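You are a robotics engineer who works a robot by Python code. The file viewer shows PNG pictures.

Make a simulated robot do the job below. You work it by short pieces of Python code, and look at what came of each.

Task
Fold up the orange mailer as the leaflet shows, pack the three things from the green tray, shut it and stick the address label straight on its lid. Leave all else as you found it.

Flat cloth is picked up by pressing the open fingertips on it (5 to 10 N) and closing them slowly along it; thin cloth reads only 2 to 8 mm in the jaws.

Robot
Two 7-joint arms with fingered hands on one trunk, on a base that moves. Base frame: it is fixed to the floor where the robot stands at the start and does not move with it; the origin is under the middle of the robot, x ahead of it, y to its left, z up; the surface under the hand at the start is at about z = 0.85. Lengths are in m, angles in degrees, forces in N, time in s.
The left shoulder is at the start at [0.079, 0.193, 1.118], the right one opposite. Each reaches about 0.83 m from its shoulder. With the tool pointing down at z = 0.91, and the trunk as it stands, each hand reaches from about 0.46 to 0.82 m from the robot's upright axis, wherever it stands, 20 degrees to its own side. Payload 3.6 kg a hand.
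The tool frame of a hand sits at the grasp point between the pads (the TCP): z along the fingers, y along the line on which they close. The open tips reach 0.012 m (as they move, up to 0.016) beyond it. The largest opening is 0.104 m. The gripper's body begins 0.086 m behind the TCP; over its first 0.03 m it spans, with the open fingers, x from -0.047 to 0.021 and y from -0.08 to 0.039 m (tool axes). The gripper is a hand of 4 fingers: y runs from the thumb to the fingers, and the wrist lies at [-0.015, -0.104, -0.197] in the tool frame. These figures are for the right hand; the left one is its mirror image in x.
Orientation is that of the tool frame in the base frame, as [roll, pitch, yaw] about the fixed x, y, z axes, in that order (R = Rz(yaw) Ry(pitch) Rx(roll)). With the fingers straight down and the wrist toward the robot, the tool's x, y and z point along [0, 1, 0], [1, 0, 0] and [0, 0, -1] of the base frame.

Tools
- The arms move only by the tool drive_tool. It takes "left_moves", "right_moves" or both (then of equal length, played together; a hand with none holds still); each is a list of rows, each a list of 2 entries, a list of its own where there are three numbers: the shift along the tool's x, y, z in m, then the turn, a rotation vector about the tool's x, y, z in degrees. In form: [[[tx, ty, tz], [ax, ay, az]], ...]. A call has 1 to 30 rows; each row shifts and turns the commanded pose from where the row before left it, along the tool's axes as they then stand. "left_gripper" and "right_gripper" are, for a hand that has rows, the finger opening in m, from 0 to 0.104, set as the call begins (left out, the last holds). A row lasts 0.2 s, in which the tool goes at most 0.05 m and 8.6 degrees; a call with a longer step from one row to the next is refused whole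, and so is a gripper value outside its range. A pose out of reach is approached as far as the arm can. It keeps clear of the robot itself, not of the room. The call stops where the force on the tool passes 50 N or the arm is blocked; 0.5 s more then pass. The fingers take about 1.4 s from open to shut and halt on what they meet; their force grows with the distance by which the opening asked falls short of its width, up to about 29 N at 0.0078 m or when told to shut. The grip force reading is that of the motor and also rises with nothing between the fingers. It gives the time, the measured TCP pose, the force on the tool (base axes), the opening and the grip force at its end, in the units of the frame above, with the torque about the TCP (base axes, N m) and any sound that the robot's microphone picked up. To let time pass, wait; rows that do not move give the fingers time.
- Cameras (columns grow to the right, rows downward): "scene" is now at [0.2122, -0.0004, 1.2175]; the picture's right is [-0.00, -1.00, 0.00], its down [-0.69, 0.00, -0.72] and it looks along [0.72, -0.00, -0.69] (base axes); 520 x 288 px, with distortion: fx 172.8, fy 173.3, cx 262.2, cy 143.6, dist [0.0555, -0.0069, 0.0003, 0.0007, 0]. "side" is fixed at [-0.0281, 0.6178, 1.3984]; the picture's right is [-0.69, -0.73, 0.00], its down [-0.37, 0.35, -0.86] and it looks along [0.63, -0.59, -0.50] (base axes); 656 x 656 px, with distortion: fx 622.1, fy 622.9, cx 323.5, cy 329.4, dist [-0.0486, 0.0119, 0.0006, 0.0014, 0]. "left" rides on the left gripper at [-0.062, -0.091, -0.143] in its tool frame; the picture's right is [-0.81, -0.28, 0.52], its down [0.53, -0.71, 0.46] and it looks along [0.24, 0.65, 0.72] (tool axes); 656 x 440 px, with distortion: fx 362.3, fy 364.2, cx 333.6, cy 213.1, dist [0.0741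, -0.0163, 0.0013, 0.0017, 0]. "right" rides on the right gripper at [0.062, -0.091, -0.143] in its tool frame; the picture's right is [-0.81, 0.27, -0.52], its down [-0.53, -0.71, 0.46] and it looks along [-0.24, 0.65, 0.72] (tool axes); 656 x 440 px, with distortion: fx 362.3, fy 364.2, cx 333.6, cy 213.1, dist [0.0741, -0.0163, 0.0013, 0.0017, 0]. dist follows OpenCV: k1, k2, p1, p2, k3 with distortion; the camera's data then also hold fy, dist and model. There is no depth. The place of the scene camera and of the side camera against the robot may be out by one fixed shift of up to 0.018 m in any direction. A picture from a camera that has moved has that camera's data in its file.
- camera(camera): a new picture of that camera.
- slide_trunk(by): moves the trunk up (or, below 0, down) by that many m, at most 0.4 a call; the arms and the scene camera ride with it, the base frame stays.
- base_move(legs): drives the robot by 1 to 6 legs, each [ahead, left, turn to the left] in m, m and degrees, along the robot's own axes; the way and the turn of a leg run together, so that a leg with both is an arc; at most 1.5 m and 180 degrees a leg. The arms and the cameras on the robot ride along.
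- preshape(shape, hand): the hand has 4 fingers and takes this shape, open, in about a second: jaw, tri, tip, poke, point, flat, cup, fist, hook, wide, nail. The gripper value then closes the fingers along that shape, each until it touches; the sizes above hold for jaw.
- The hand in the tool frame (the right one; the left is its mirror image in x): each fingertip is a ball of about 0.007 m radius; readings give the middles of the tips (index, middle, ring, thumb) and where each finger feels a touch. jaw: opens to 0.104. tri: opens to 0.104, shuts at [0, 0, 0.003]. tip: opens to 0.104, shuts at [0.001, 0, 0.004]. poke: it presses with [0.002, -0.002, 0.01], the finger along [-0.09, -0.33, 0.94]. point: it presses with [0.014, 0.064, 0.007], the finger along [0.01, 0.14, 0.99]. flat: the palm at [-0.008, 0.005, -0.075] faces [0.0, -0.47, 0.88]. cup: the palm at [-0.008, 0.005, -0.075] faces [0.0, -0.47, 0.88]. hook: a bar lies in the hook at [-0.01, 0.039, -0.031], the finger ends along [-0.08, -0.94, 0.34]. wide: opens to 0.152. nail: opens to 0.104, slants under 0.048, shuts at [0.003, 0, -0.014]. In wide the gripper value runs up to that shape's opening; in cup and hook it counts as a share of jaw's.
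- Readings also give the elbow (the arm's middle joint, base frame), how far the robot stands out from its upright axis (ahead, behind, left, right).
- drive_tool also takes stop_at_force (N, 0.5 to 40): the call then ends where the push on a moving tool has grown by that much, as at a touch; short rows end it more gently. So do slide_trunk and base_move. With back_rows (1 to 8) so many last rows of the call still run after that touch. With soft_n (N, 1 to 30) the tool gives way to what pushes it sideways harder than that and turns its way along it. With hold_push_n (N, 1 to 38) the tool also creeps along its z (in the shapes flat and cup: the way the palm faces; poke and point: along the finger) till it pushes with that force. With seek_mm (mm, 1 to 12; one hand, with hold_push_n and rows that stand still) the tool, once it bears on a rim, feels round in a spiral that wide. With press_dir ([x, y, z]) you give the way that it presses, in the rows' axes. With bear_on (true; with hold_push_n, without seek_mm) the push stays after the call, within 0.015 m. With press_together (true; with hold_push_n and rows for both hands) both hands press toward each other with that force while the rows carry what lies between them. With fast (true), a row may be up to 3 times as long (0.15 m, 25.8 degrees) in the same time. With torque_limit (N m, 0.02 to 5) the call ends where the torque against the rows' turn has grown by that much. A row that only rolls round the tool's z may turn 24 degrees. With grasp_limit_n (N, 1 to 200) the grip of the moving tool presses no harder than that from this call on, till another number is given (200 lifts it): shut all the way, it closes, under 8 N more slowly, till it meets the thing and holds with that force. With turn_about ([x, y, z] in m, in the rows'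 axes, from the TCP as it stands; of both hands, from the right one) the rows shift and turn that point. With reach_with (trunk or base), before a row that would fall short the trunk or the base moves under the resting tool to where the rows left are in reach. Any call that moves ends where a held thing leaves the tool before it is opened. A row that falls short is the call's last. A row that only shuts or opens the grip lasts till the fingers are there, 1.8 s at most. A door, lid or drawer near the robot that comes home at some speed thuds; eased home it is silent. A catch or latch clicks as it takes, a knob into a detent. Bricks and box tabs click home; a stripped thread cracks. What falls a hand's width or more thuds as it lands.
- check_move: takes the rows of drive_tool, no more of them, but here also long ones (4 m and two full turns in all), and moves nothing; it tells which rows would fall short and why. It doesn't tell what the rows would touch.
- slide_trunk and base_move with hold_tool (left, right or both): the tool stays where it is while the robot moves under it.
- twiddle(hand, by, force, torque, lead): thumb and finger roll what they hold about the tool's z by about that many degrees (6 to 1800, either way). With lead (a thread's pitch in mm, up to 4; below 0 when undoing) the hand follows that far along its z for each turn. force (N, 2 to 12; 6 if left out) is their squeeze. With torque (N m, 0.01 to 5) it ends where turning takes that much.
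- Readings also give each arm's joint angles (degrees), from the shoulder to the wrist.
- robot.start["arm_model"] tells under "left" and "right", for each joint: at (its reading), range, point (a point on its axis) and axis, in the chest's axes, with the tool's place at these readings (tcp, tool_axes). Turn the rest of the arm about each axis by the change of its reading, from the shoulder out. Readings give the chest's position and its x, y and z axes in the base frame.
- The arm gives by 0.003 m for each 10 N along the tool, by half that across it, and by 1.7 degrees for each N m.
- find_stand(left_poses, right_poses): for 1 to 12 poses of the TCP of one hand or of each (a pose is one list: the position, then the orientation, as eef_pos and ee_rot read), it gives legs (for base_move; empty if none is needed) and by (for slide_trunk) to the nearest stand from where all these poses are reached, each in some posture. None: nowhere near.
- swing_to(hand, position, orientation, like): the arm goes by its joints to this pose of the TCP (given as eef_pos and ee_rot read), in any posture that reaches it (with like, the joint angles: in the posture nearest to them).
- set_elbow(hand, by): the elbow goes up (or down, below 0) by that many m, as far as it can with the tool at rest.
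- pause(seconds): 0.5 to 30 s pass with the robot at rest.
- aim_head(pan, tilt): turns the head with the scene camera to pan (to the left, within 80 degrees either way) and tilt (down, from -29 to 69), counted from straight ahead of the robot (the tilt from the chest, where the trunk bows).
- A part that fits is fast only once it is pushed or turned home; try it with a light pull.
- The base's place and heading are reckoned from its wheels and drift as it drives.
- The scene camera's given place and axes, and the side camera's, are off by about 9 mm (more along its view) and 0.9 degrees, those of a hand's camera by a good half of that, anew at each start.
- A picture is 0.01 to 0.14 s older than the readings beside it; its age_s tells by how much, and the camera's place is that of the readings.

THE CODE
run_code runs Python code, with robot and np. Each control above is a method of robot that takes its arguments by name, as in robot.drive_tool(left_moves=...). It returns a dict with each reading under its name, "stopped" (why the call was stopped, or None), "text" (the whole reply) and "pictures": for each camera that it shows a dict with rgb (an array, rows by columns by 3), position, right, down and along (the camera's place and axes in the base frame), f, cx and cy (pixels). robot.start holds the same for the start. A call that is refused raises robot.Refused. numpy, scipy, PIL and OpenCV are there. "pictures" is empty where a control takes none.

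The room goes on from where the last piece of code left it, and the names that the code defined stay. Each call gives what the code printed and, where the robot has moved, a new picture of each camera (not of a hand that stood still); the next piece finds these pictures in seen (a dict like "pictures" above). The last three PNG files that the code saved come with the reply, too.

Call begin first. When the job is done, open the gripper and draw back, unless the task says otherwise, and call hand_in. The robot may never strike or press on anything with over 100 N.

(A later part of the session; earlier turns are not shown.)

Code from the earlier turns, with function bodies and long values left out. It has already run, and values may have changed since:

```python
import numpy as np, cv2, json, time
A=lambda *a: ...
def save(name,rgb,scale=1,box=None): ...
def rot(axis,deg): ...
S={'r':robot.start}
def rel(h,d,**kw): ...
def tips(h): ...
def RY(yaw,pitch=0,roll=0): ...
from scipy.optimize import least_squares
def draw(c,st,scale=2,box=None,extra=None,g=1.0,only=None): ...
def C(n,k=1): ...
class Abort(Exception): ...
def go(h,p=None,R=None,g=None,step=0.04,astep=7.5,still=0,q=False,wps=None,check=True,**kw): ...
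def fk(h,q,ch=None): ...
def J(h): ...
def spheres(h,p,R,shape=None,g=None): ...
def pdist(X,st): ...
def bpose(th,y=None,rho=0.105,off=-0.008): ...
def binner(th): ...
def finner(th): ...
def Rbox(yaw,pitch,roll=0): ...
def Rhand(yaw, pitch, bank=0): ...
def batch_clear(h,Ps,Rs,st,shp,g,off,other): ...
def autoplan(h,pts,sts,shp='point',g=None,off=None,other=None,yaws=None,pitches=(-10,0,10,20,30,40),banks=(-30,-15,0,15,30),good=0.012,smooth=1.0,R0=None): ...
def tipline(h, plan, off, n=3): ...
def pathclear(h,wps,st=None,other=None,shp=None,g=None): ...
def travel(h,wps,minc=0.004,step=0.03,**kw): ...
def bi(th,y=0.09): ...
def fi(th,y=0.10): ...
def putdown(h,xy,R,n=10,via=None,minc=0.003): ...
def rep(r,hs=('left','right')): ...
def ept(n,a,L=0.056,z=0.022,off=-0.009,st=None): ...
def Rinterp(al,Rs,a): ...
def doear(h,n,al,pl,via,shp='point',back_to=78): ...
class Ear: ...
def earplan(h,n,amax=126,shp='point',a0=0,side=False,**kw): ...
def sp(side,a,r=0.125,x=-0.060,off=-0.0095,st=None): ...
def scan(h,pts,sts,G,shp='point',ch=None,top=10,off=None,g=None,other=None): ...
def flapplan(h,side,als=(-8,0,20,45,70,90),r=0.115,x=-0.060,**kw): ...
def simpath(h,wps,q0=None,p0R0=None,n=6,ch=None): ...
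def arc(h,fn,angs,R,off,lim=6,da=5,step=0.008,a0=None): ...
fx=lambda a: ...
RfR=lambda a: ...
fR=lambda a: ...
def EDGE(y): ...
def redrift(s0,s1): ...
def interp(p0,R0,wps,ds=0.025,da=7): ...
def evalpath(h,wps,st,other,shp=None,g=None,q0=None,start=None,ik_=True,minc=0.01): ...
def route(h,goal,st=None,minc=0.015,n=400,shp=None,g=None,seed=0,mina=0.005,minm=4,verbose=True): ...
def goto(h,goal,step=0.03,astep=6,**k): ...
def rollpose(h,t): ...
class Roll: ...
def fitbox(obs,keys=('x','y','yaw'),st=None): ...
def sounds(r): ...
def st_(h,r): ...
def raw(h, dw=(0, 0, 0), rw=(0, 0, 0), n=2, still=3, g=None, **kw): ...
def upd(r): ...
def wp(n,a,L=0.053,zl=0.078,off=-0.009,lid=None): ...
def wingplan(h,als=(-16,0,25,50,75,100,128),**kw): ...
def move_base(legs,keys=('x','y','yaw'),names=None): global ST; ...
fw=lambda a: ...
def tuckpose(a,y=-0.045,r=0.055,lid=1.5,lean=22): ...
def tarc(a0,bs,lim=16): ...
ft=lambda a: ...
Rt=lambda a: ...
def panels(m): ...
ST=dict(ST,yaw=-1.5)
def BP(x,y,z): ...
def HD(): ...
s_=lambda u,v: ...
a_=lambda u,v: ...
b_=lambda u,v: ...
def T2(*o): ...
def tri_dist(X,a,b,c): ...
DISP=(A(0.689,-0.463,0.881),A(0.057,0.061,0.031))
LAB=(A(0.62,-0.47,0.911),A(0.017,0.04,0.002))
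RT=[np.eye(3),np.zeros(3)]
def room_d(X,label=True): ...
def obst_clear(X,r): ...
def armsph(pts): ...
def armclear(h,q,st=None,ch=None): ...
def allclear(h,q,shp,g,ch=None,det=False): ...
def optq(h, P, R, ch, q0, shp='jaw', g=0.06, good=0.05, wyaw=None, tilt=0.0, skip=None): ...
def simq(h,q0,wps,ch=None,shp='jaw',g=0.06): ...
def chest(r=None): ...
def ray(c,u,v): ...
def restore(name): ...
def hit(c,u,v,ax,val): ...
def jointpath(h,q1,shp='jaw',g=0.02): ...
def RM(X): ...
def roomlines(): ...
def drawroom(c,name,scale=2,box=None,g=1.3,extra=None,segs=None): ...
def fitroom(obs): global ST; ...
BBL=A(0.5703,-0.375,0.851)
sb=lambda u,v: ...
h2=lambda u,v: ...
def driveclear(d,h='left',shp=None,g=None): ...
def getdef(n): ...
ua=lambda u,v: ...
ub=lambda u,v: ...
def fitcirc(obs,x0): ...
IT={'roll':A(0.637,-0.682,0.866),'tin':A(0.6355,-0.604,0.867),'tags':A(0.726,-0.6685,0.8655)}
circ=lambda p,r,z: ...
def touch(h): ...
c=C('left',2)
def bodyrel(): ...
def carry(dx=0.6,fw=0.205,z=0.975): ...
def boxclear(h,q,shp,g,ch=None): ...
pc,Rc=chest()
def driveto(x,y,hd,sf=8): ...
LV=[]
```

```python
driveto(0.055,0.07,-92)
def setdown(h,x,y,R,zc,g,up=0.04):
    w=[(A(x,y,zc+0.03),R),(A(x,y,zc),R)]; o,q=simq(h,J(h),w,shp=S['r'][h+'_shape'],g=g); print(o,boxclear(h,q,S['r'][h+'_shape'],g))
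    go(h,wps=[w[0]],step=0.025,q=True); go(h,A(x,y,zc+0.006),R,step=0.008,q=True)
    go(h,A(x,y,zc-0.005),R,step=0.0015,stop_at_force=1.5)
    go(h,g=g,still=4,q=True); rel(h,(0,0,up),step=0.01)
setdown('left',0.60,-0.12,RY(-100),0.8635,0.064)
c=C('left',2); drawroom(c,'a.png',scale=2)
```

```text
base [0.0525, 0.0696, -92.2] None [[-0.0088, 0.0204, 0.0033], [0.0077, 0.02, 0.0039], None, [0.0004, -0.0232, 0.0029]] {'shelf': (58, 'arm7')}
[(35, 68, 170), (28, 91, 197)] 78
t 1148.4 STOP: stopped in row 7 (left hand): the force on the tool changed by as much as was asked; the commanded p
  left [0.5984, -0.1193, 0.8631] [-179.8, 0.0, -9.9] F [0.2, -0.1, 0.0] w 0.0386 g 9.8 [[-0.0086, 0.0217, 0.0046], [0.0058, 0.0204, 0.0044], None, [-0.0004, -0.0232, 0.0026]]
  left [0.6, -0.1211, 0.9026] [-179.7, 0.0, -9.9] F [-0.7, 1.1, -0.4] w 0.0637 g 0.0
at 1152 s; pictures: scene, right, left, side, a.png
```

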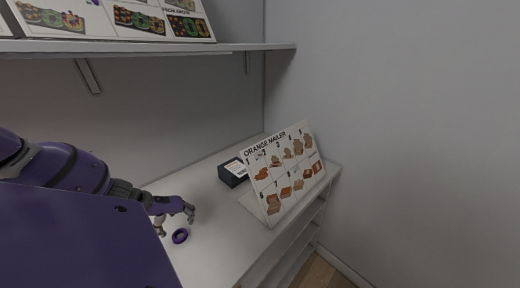

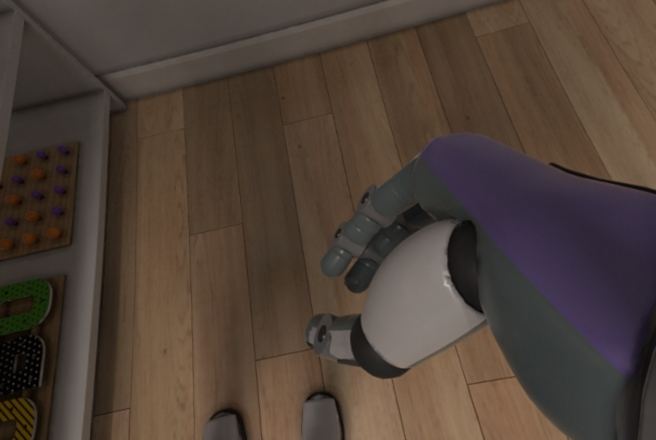

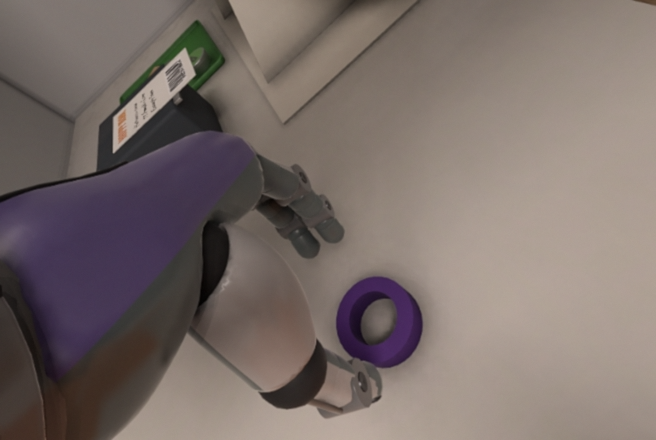

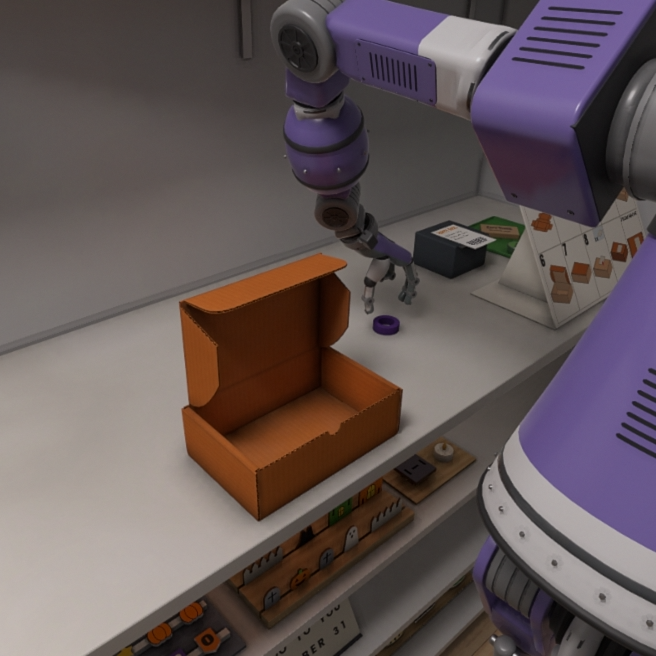

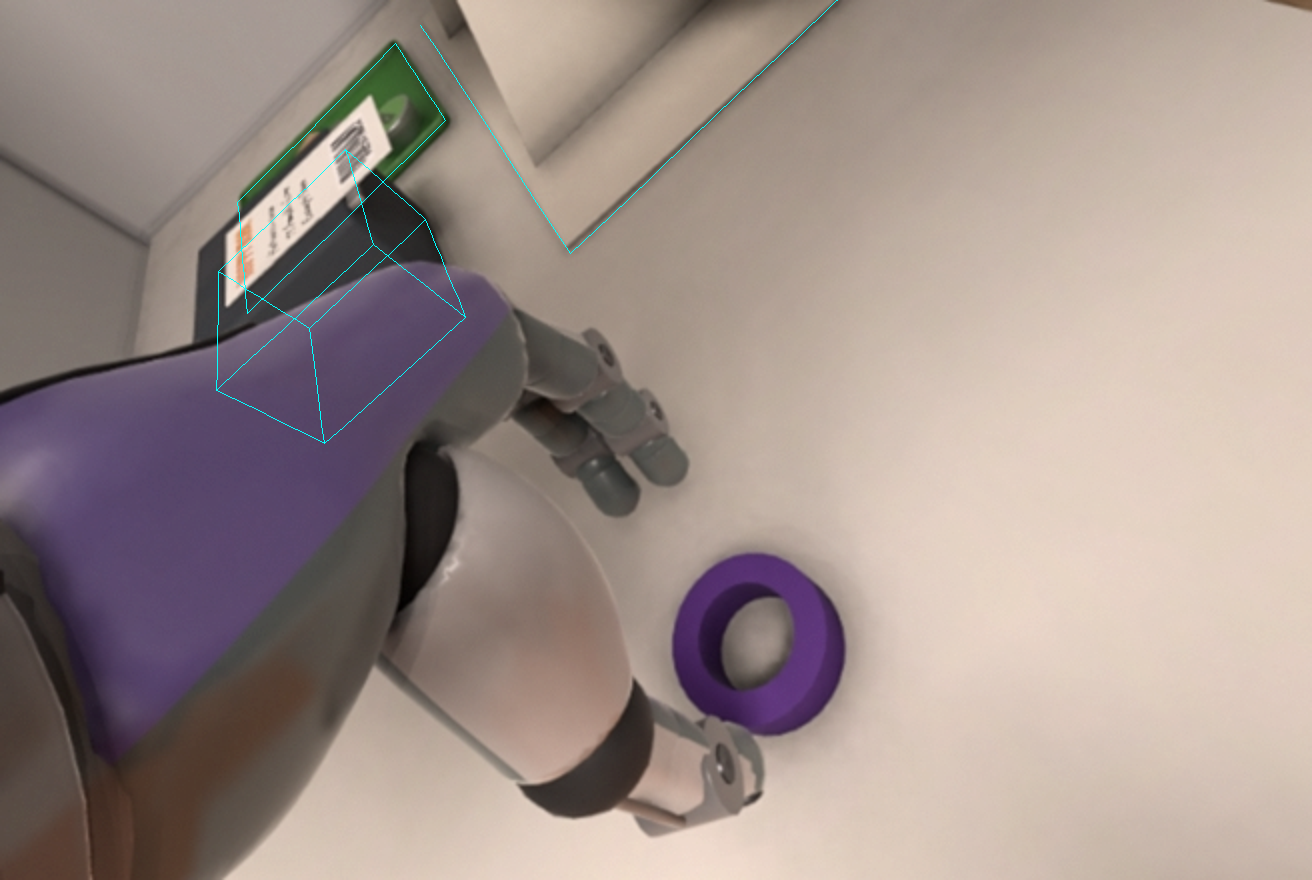

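```python
LV.append(c); sc=C('scene',3)
print(DISP,LAB)
nr=T2((LV[0],ub(898,598)),(LV[1],ub(641,360)),(c,ub(372,96))); nl=T2((LV[0],ub(1181,874)),(LV[1],ub(746,464)),(c,ub(391,150)))
print(nr,nl,np.linalg.norm(nr[0]-nl[0]))
for z in (0.911,0.915,0.92): print(z,[hit(c,*ub(*p),2,z).round(3) for p in [(372,96),(391,150),(227,306),(226,233)]])
save('a.png',np.clip(c['rgb']*1.5,0,255).astype(np.uint8),6,(70,10,270,190))
save('b.png',np.clip(sc['rgb']*1.8,0,255).astype(np.uint8),10,(200,135,300,215))
```

```text
(array([ 0.689, -0.463,  0.881]), array([0.057, 0.061, 0.031])) (array([ 0.62 , -0.47 ,  0.911]), array([0.017, 0.04 , 0.002]))
(array([ 0.6122, -0.4696,  0.9243]), [0.0017, 0.0006, 0.0012]) (array([ 0.6135, -0.3934,  0.925 ]), [0.0016, 0.001, 0.0007]) 0.07613376350828309
0.911 [array([ 0.617, -0.516,  0.911]), array([ 0.62 , -0.434,  0.911]), array([ 0.746, -0.437,  0.911]), array([ 0.745, -0.526,  0.911])]
0.915 [array([ 0.615, -0.502,  0.915]), array([ 0.618, -0.423,  0.915]), array([ 0.74 , -0.426,  0.915]), array([ 0.74 , -0.512,  0.915])]
0.92 [array([ 0.613, -0.484,  0.92 ]), array([ 0.615, -0.408,  0.92 ]), array([ 0.733, -0.411,  0.92 ]), array([ 0.733, -0.494,  0.92 ])]
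at 1152 s; pictures: a.png, b.png
```

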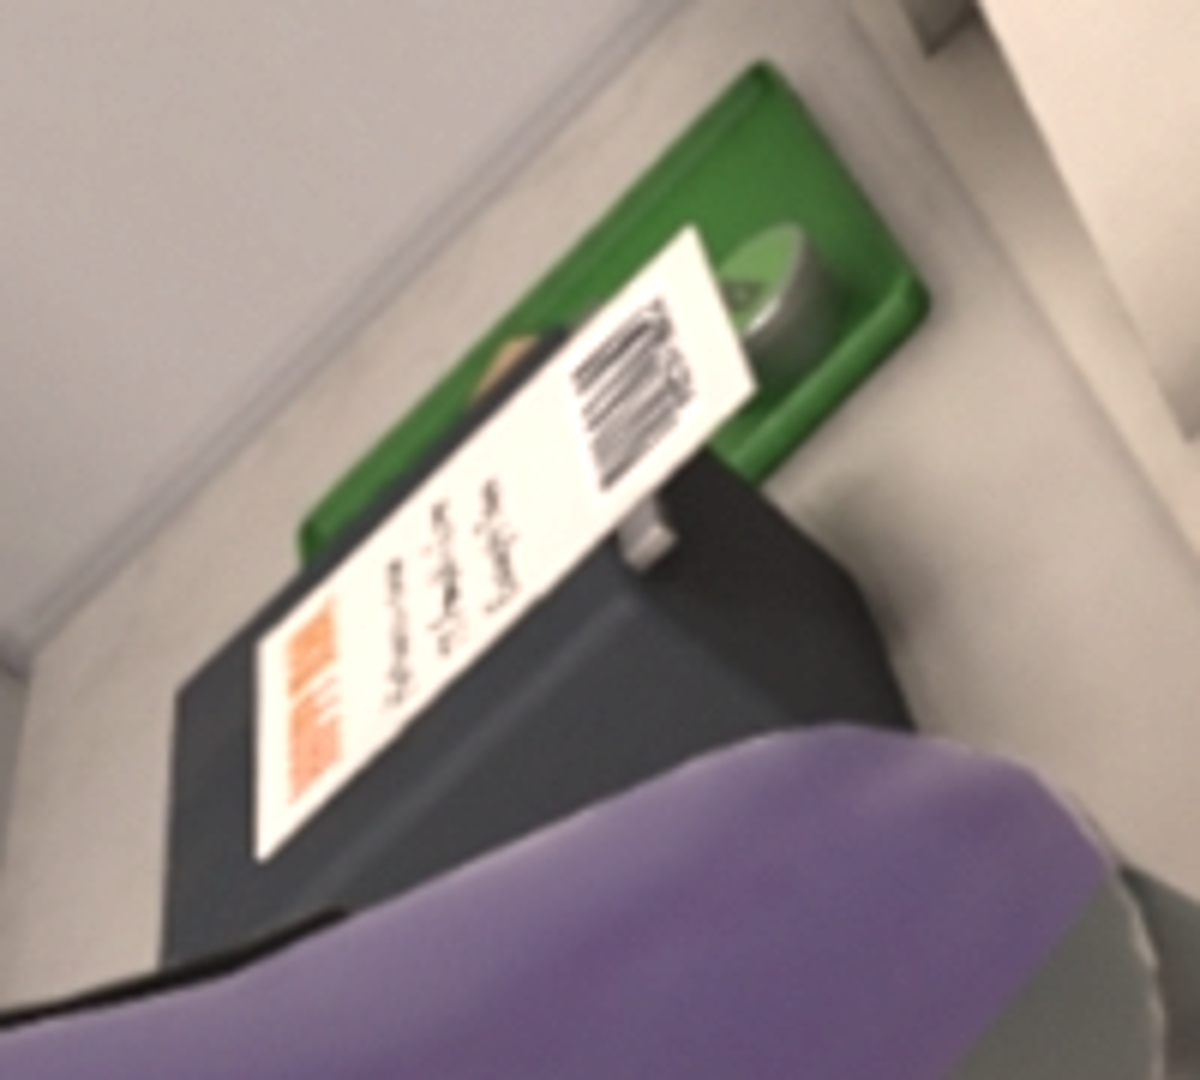

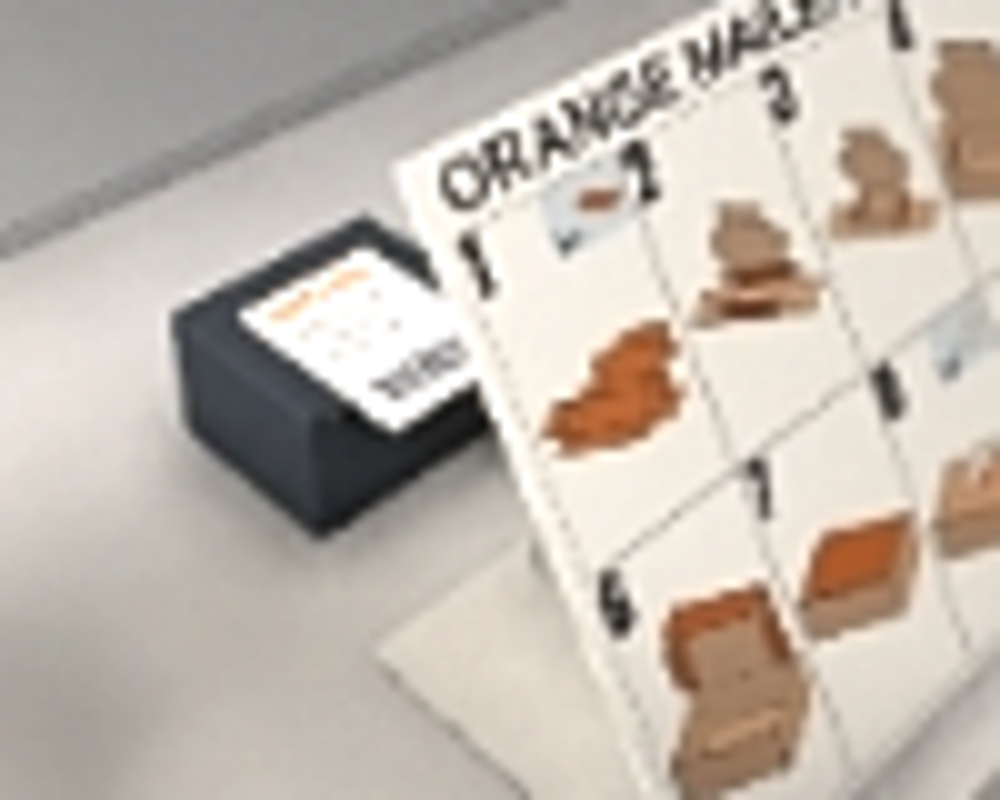

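```python
MAPc=lambda X:(A(X)-RT[1])@RT[0]
LABM=[MAPc(nr[0]),MAPc(nl[0])]; print(LABM)
DISP=(A(0.690,-0.464,0.8875),A(0.057,0.061,0.0375)); LAB=(A(0.618,-0.464,0.9245),A(0.02,0.039,0.002))
STAGE={'roll':MAPc(A(0.599,-0.12,0.85))}
go('left',wps=[carry()],step=0.025,q=True); print(J('left'),driveclear(0.48))
driveto(0.058,-0.2,-92); c=C('left',1); drawroom(c,'a.png',scale=2)
```

```text
[array([ 0.5977, -0.5021,  0.9243]), array([ 0.6012, -0.426 ,  0.925 ])]
[ 31.6 112.6 -83.   87.1  15.2  35.2  66.6] [56, 59, 60, 39, 37, 30, 28, 26, 25]
Traceback (most recent call last):
  File "code210", line 6, in <module>
    driveto(0.058,-0.2,-92); c=C('left',1); drawroom(c,'a.png',scale=2)
    ~~~~~~~^^^^^^^^^^^^^^^^
  File "code207", line 3, in driveto
    r=upd(robot.base_move(legs=[[float(d[0]),float(d[1]),float(t) if abs(t)>0.8 else 0.0]],stop_at_force=sf)); print('base',r['robot x, y, heading'],r['stopped'],touch('left'),allclear('left',J('left'),None,None,det=True))
                                                                                                                                                                  ~~~~~^^^^^^^^
  File "code205", line 1, in touch
    def touch(h): return S['r'][h+'_touch']
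                         ~~~~~~^^^^^^^^^^^^
KeyError: 'left_touch'
at 1159 s; pictures: scene, right, left, side
```

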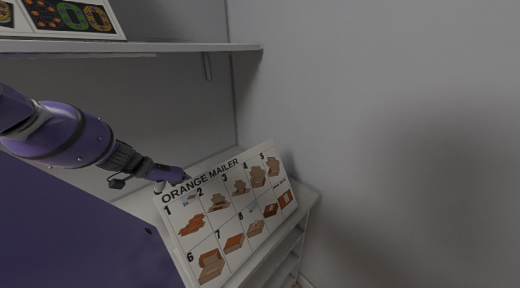

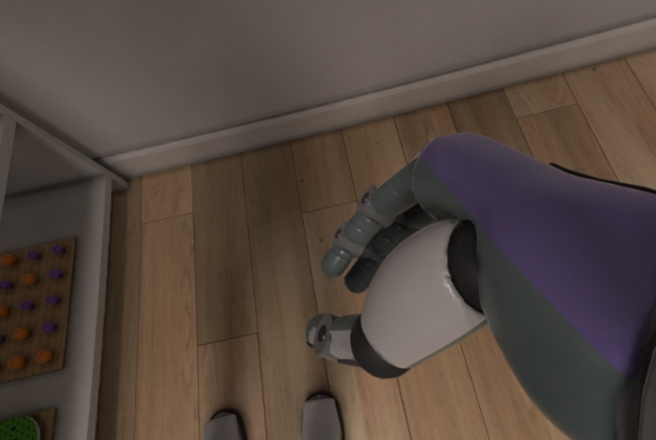

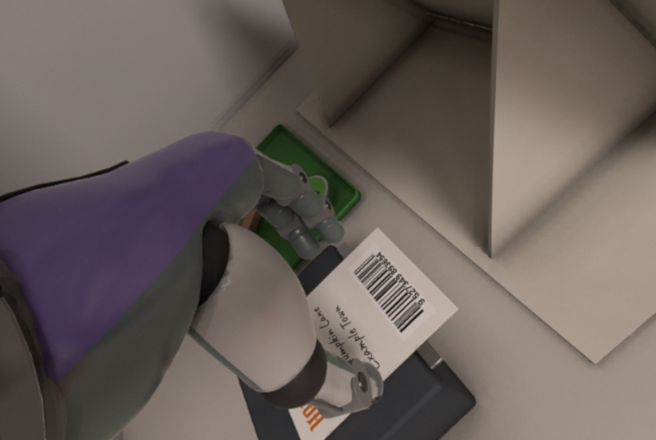

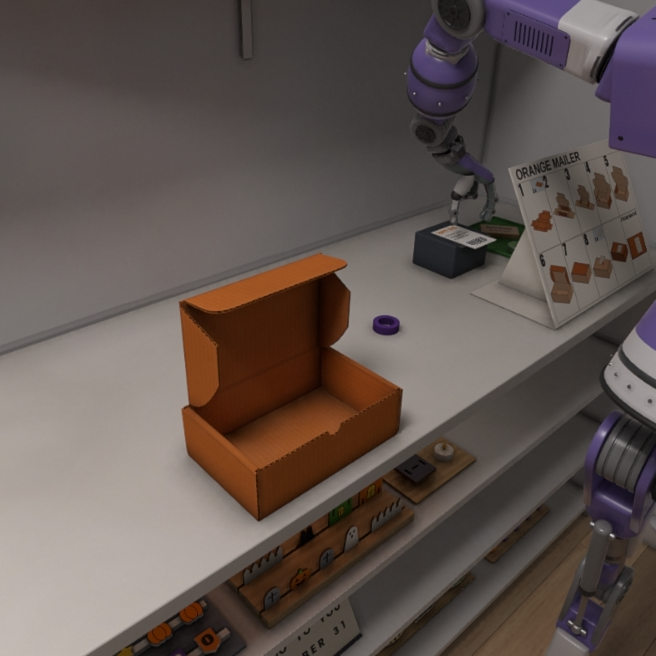

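```python
def touch(h): return S['r'].get(h+'_touch')
print(S['r']['robot x, y, heading'],S['r']['stopped'],allclear('left',J('left'),None,None,det=True))
c=C('left',2); LV.append(c); drawroom(c,'a.png',scale=2)
print('plate corner',hit(c,596,362,2,0.852),RM(BBL) if np.ndim(BBL) else BBL)
```

```text
[0.0609, -0.1979, -91.9] None {'leaf': (55, 'cam'), 'disp': (37, 'mid'), 'shelf': (57, 'arm7'), 'label': (36, 'mid')}
plate corner [ 0.581  -0.3489  0.852 ] [ 0.581  -0.3434  0.851 ]
at 1159 s; pictures: a.png
```

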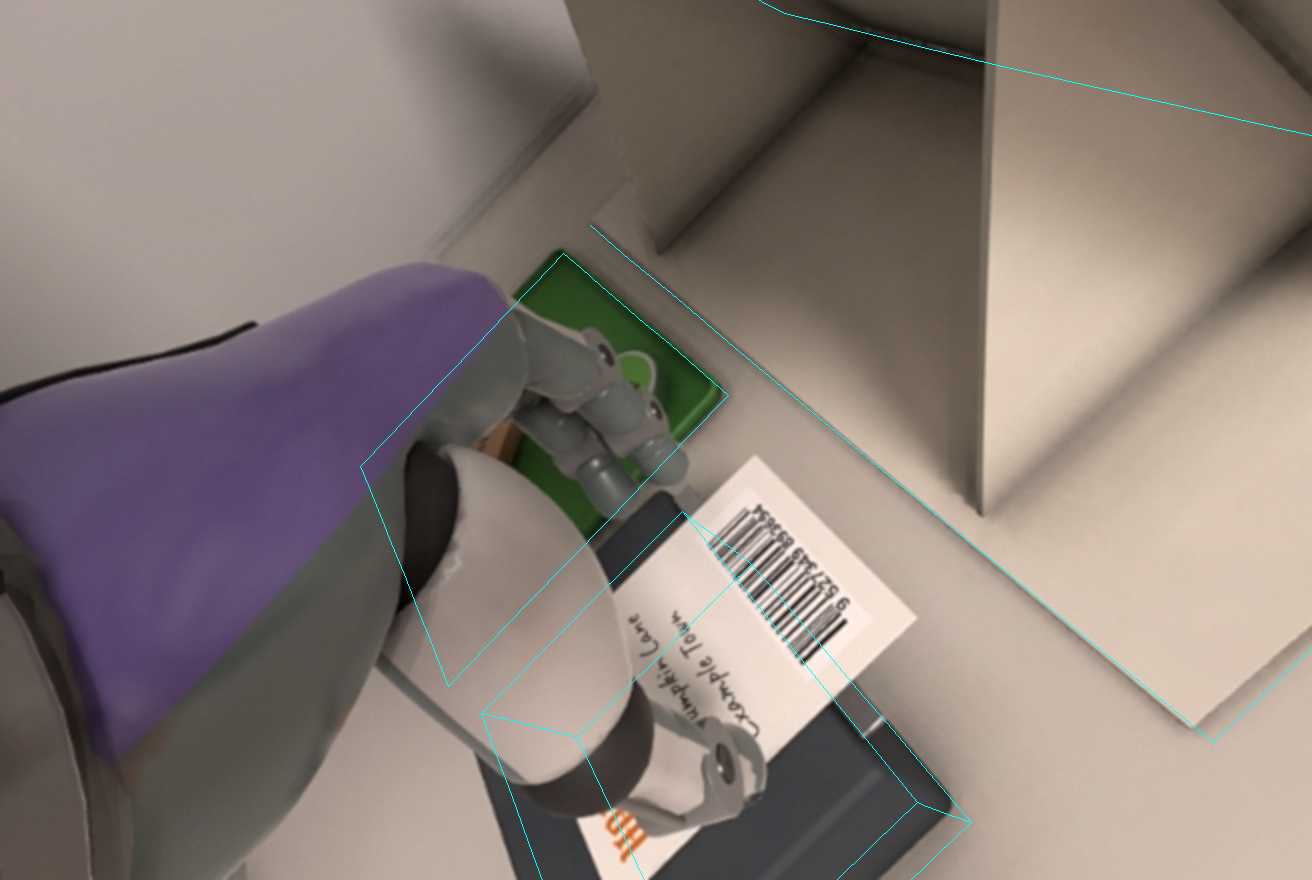

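```python
driveto(0.059,-0.39,-92)
R_=RY(-112)
w=[(A(0.65,-0.61,0.93),R_),(IT['tin']+A(0,-0.004,0.04),R_)]; print(simq('left',J('left'),w,shp='tri',g=0.064)[0])
go('left',wps=w,step=0.02,still=2)
c=C('left',3); tp=tips('left').copy(); tp[:,2]=0.854
draw(c,None,3,(200,100,620,440),extra=np.vstack([circ(IT['tin'],0.0198,0.871),tp]),g=1.6).save('a.png')
```

```text
base [0.0559, -0.3856, -92.0] None None {'leaf': (46, 'cam'), 'shelf': (62, 'arm7')}
[(38, 72, 50), (43, 71, 54)]
  left [0.6353, -0.6075, 0.907] [180.0, 0.2, -22.2] F [-0.4, -0.5, 0.0] w 0.0637 g 0.1
at 1165 s; pictures: scene, right, left, side, a.png
```

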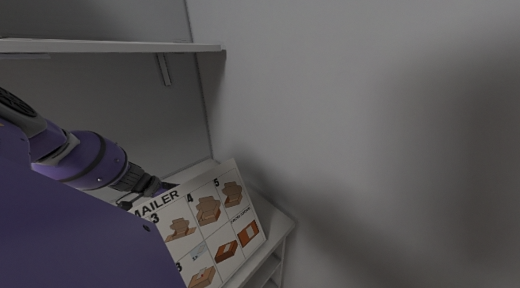

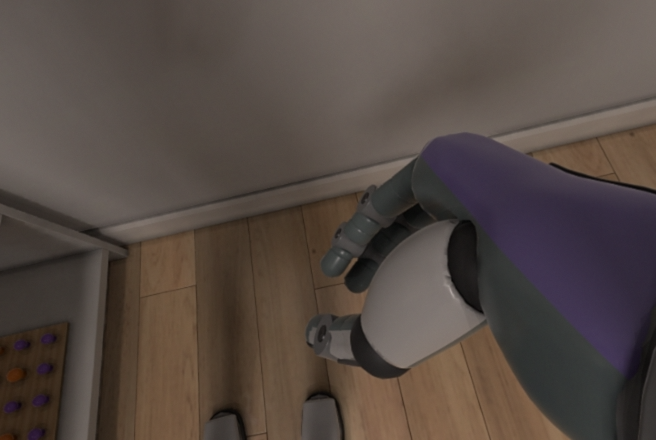

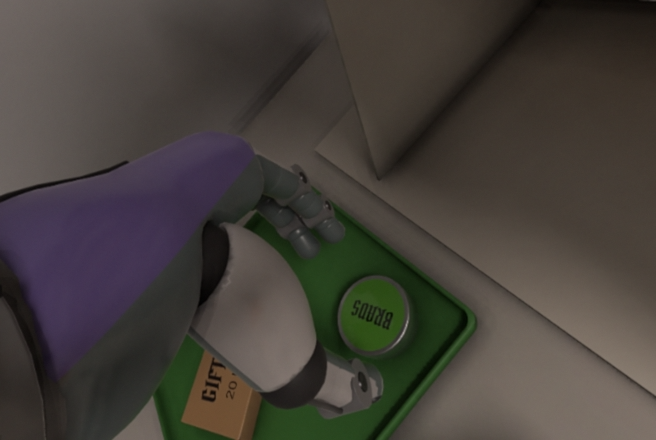

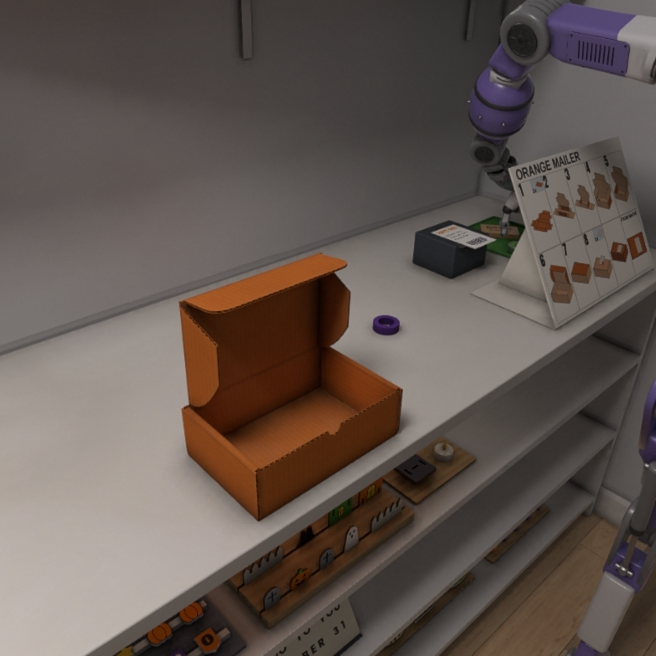

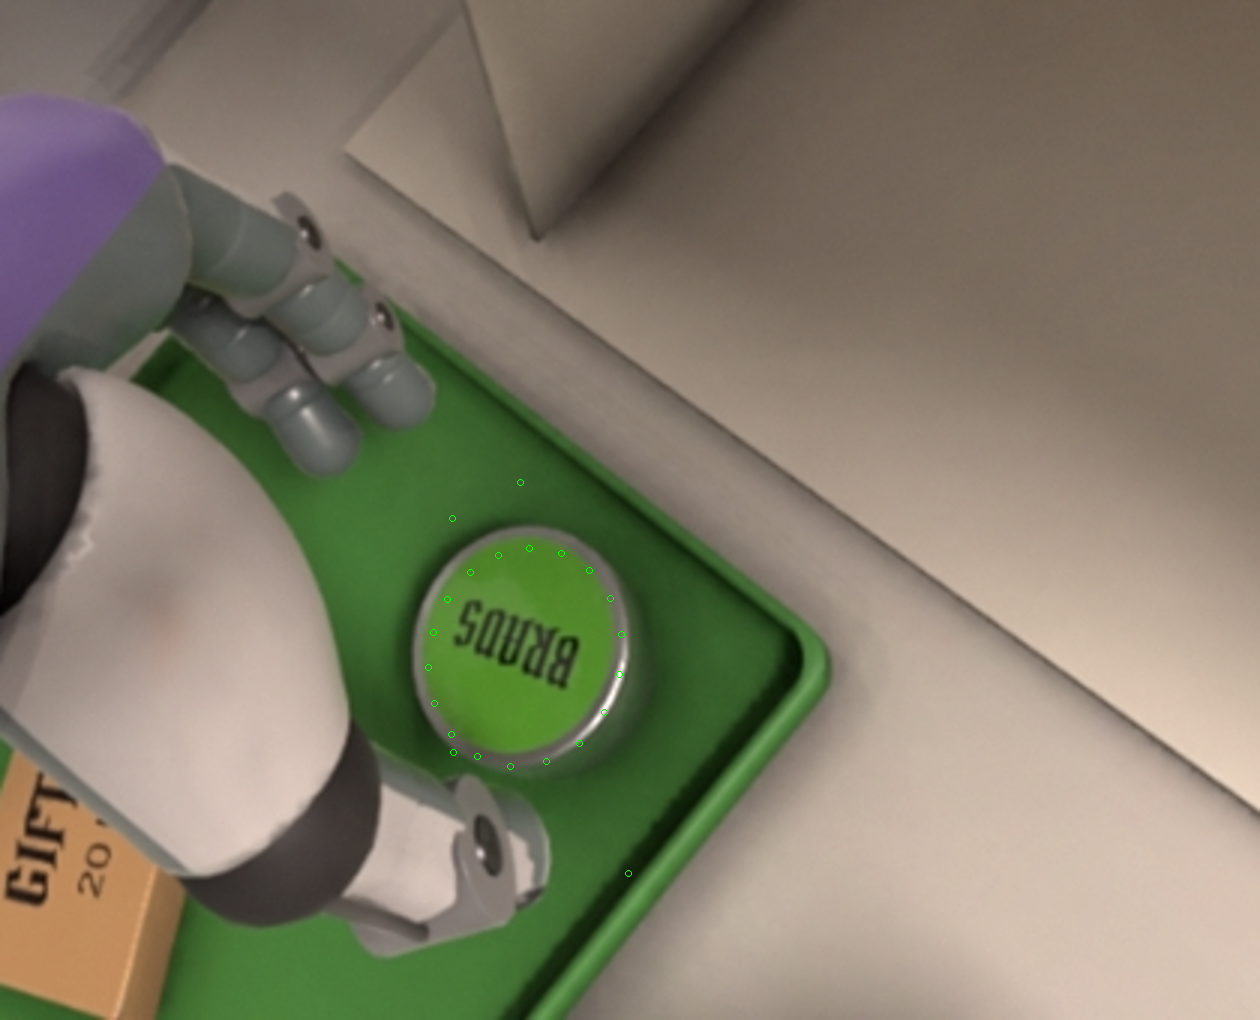

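```python
u3=lambda u,v:(200+(u+0.5)/3-0.5,100+(v+0.5)/3-0.5)
P_=np.array([hit(c,*u3(*p),2,0.871) for p in [(425,655),(455,572),(530,539),(595,572),(615,640),(585,718),(510,753),(450,725)]])
s=least_squares(lambda x:np.hypot(*(P_[:,:2]-x[:2]).T)-x[2],[0.635,-0.6,0.02]); print(s.x.round(4),(s.fun*1000).round(1))
print('rim',[hit(c,*u3(*p),2,0.86).round(4) for p in [(802,680),(640,870),(790,625),(560,450)]])
ct=A(s.x[0],s.x[1],0); R_=RY(-114)
go('left',ct+A(0,0,0.888),R_,g=0.056,step=0.01,still=3,q=True); print(tips('left').round(4))
r=go('left',ct+A(0,0,0.8682),R_,step=0.002,stop_at_force=1.5); print(tips('left').round(4))
c=C('left',2); save('a.png',np.clip(c['rgb']*1.6,0,255).astype(np.uint8),3,(200,100,620,440))
```

```text
[ 0.6347 -0.6064  0.0198] [-0.1  0.2 -0.1  0.1 -0.   0.1  0.  -0. ]
rim [array([ 0.6055, -0.5673,  0.86  ]), array([ 0.6475, -0.5677,  0.86  ]), array([ 0.5995, -0.5745,  0.86  ]), array([ 0.6013, -0.6335,  0.86  ])]
[[ 0.6128 -0.635   0.8847]
 [ 0.6302 -0.6424  0.886 ]
 [ 0.6614 -0.6103  0.9436]
 [ 0.65   -0.5736  0.8857]]
  left [0.6353, -0.6041, 0.8678] [179.9, -0.1, -24.0] F [0.7, -0.3, 0.5] w 0.0554 g 0.0 [None, None, None, [-0.0034, -0.0422, 0.0071]]
[[ 0.6125 -0.6323  0.8635]
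 [ 0.6299 -0.6397  0.8648]
 [ 0.6611 -0.6076  0.9224]
 [ 0.6496 -0.572   0.8648]]
at 1169 s; pictures: scene, left, side, a.png
```

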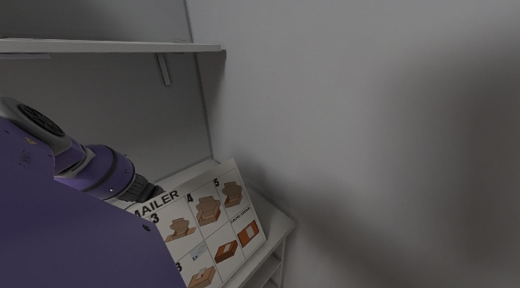

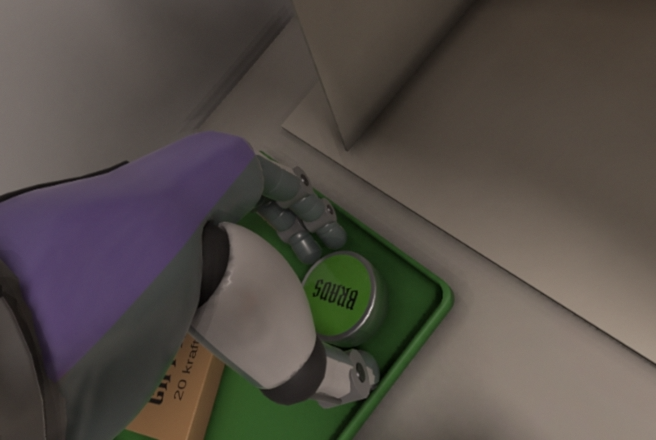

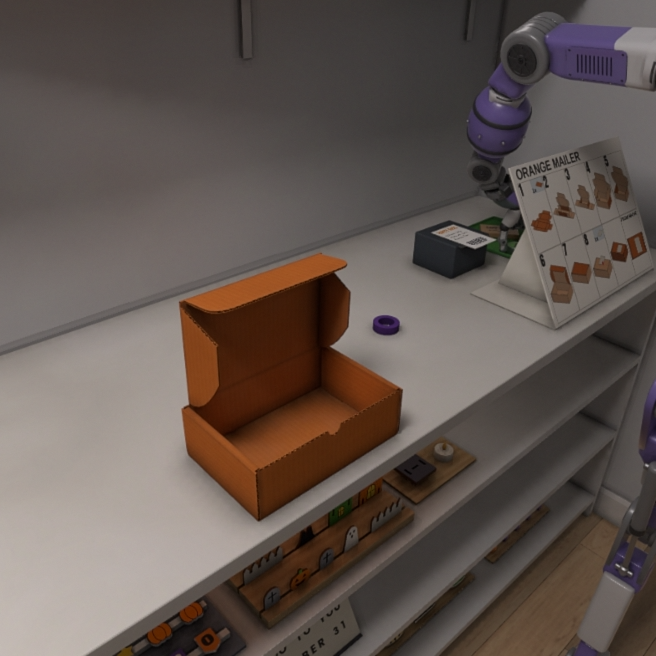

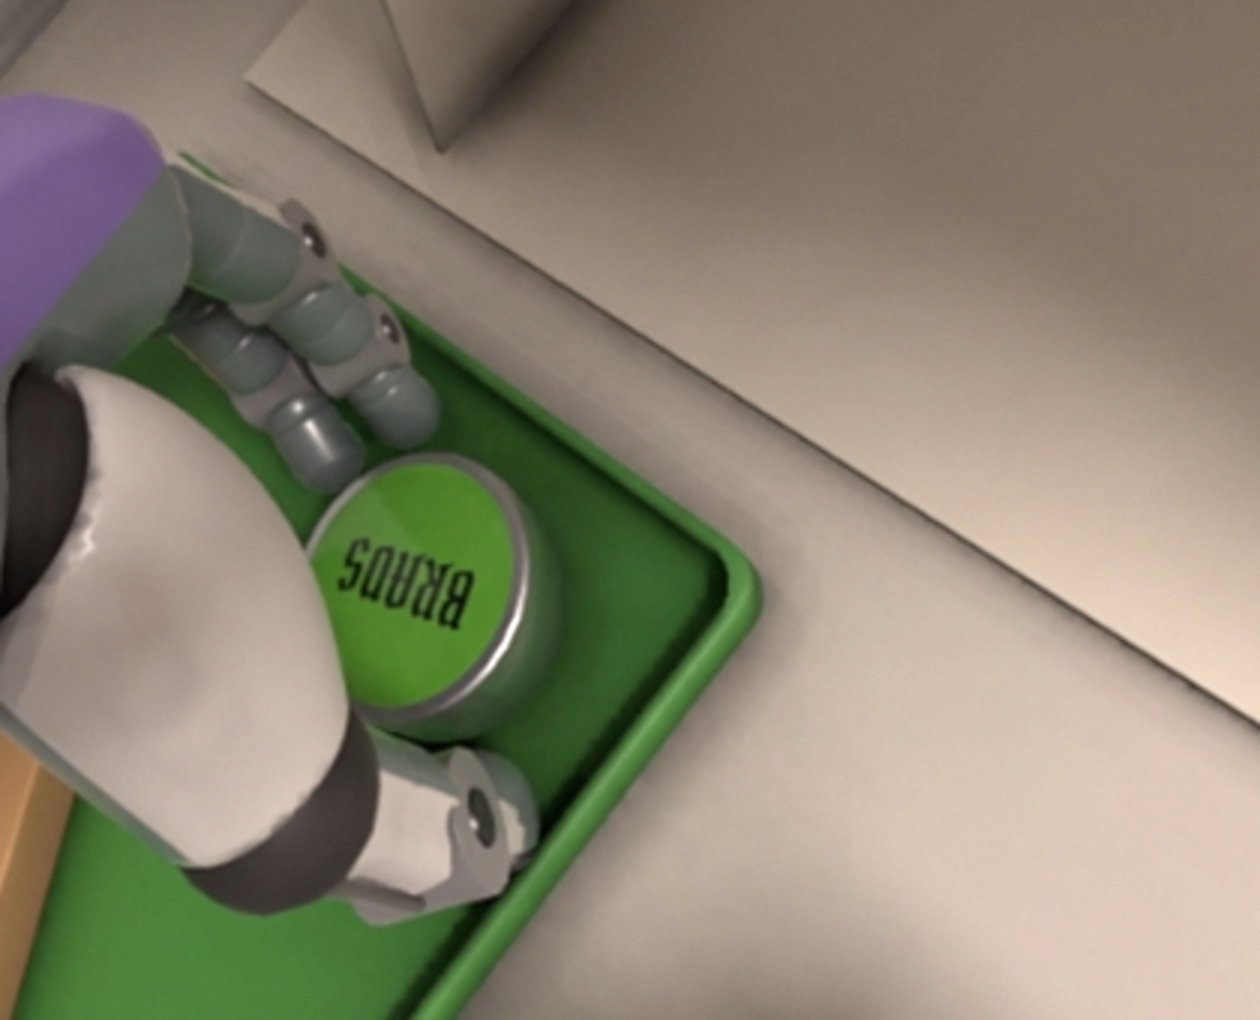

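```python
raw('left',(-0.0005,-0.002,-0.001),n=2,still=2,g=0.05)
r=go('left',g=0.0,still=6,grasp_limit_n=12); print(tips('left').round(4))
r=rel('left',(0.003,-0.002,0.03),step=0.008,still=2); print(touch('left'))
c=C('left',2); save('a.png',np.clip(c['rgb']*1.6,0,255).astype(np.uint8),3,(200,100,620,440))
```

```text
w 0.0499 g 0.1 F [0.1 0.  0.2] {}
  left [0.634, -0.6071, 0.8661] [179.9, 0.0, -23.9] F [0.5, -0.5, 0.4] w 0.0369 g 11.9 [[-0.0069, 0.0213, 0.0039], [0.0067, 0.0211, 0.003], None, [0.0007, -0.0224, 0.0034]]
[[ 0.6154 -0.6266  0.8621]
 [ 0.6326 -0.6336  0.8619]
 [ 0.659  -0.6118  0.9305]
 [ 0.6448 -0.5823  0.8628]]
  left [0.6371, -0.6089, 0.8966] [179.9, -0.1, -24.0] F [0.0, 0.5, -1.2] w 0.0369 g 12.3 [[-0.0076, 0.0208, 0.0042], [0.0063, 0.021, 0.0032], None, [0.0, -0.0224, 0.0024]]
[[-0.0076, 0.0208, 0.0042], [0.0063, 0.021, 0.0032], None, [0.0, -0.0224, 0.0024]]
at 1173 s; pictures: scene, left, side, a.png
```

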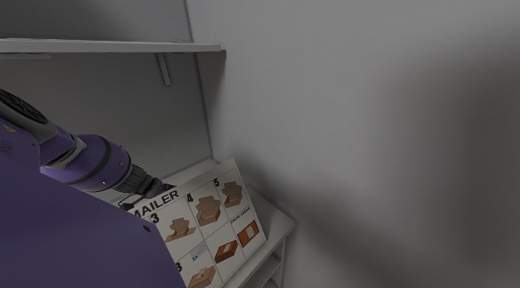

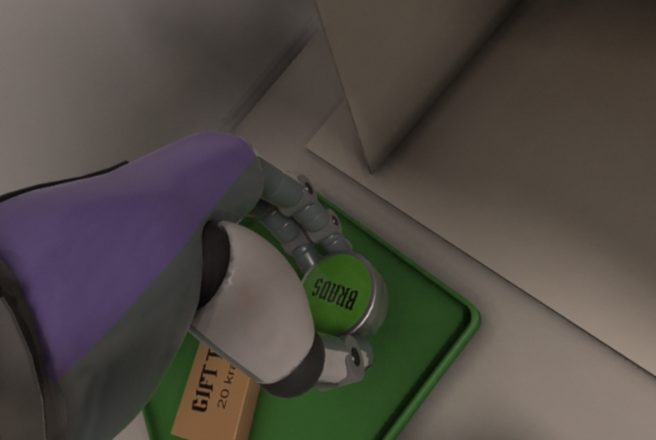

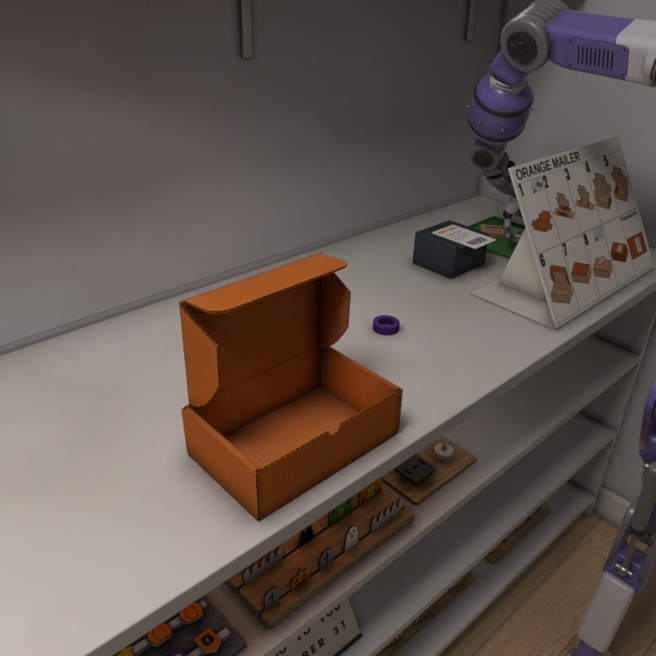

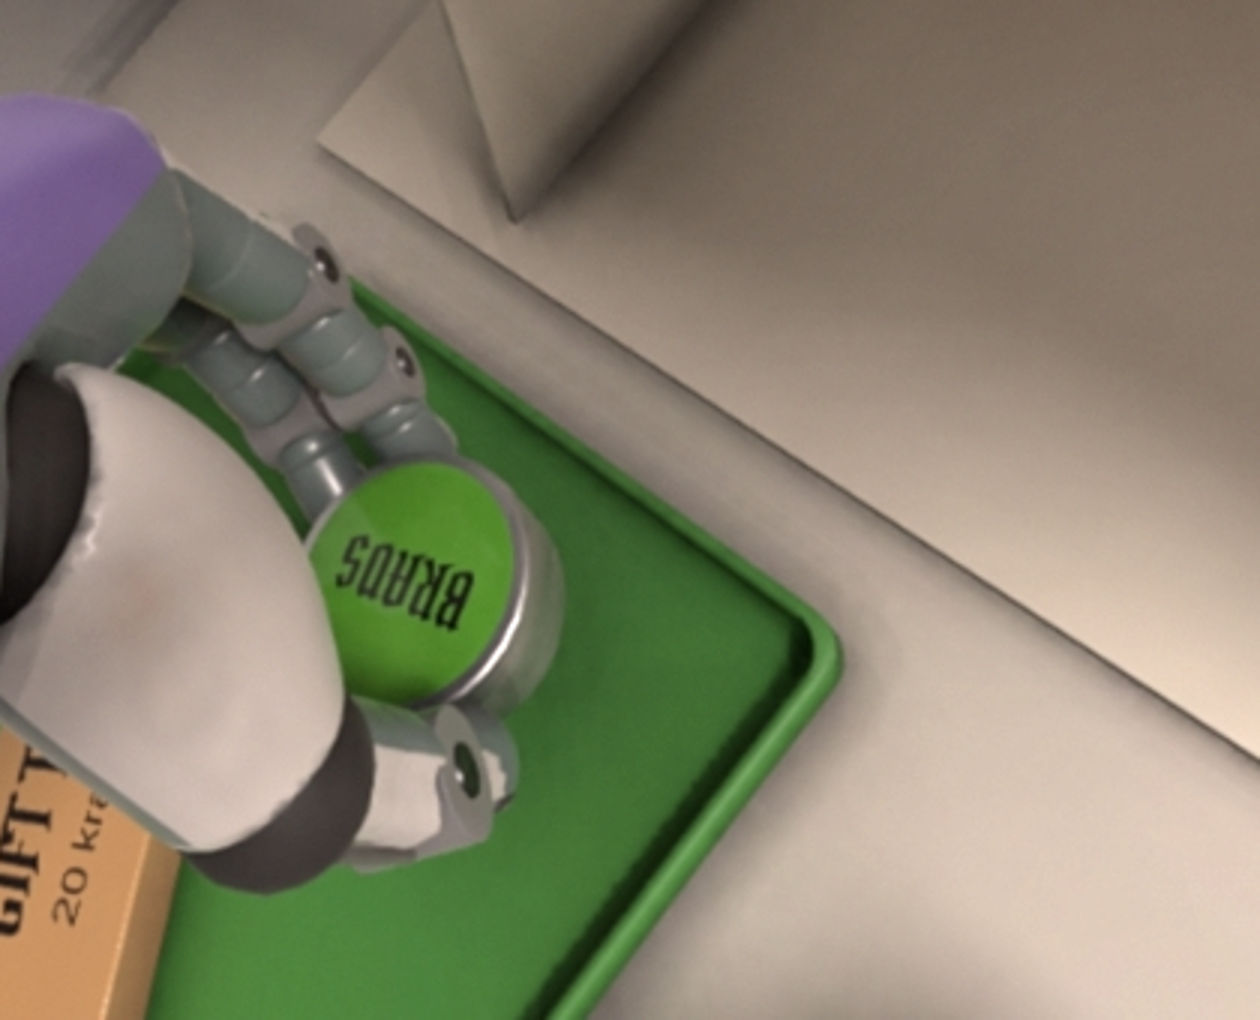

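```python
go('left',wps=[carry()],step=0.02,still=1,q=True); print(J('left'),driveclear(-0.42))
driveto(0.058,-0.18,-92); driveto(0.055,0.0,-92)
setdown('left',0.60,-0.21,RY(-100),0.8628,0.06)
STAGE['tin']=MAPc(A(0.60,-0.21,0.85))
c=C('left',2); drawroom(c,'a.png',scale=2)
```

```text
[ 30.1 112.7 -82.1  87.4  16.4  34.7  66.1] [46, 48, 39, 37, 36, 37, 48, 45, 42]
base [0.0591, -0.18, -92.5] None [[-0.0076, 0.0219, 0.0034], [0.0072, 0.0205, 0.0031], None, [-0.0001, -0.0221, 0.0034]] {'leaf': (61, 'cam'), 'disp': (38, 'mid'), 'shelf': (56, 'arm7'), 'label': (36, 'mid')}
base [0.0573, -0.002, -92.5] None [[-0.0079, 0.0209, 0.0025], [0.0069, 0.0197, 0.0034], None, [-0.0001, -0.0229, 0.0021]] {'shelf': (55, 'arm7')}
[(36, 66, 94), (33, 89, 110)] 148
t 1187.1 STOP: stopped in row 7 (left hand): the force on the tool changed by as much as was asked; the commanded p
  left [0.6005, -0.2119, 0.8621] [179.8, -0.2, -10.0] F [1.0, -0.6, -0.1] w 0.0389 g 11.9 [[-0.0077, 0.0208, 0.0021], [0.0066, 0.0207, 0.0025], None, [-0.0004, -0.0229, 0.0031]]
  left [0.5993, -0.2105, 0.9023] [179.8, -0.3, -10.0] F [-0.9, -0.4, -0.6] w 0.0601 g 0.1
at 1190 s; pictures: scene, right, left, side, a.png
```

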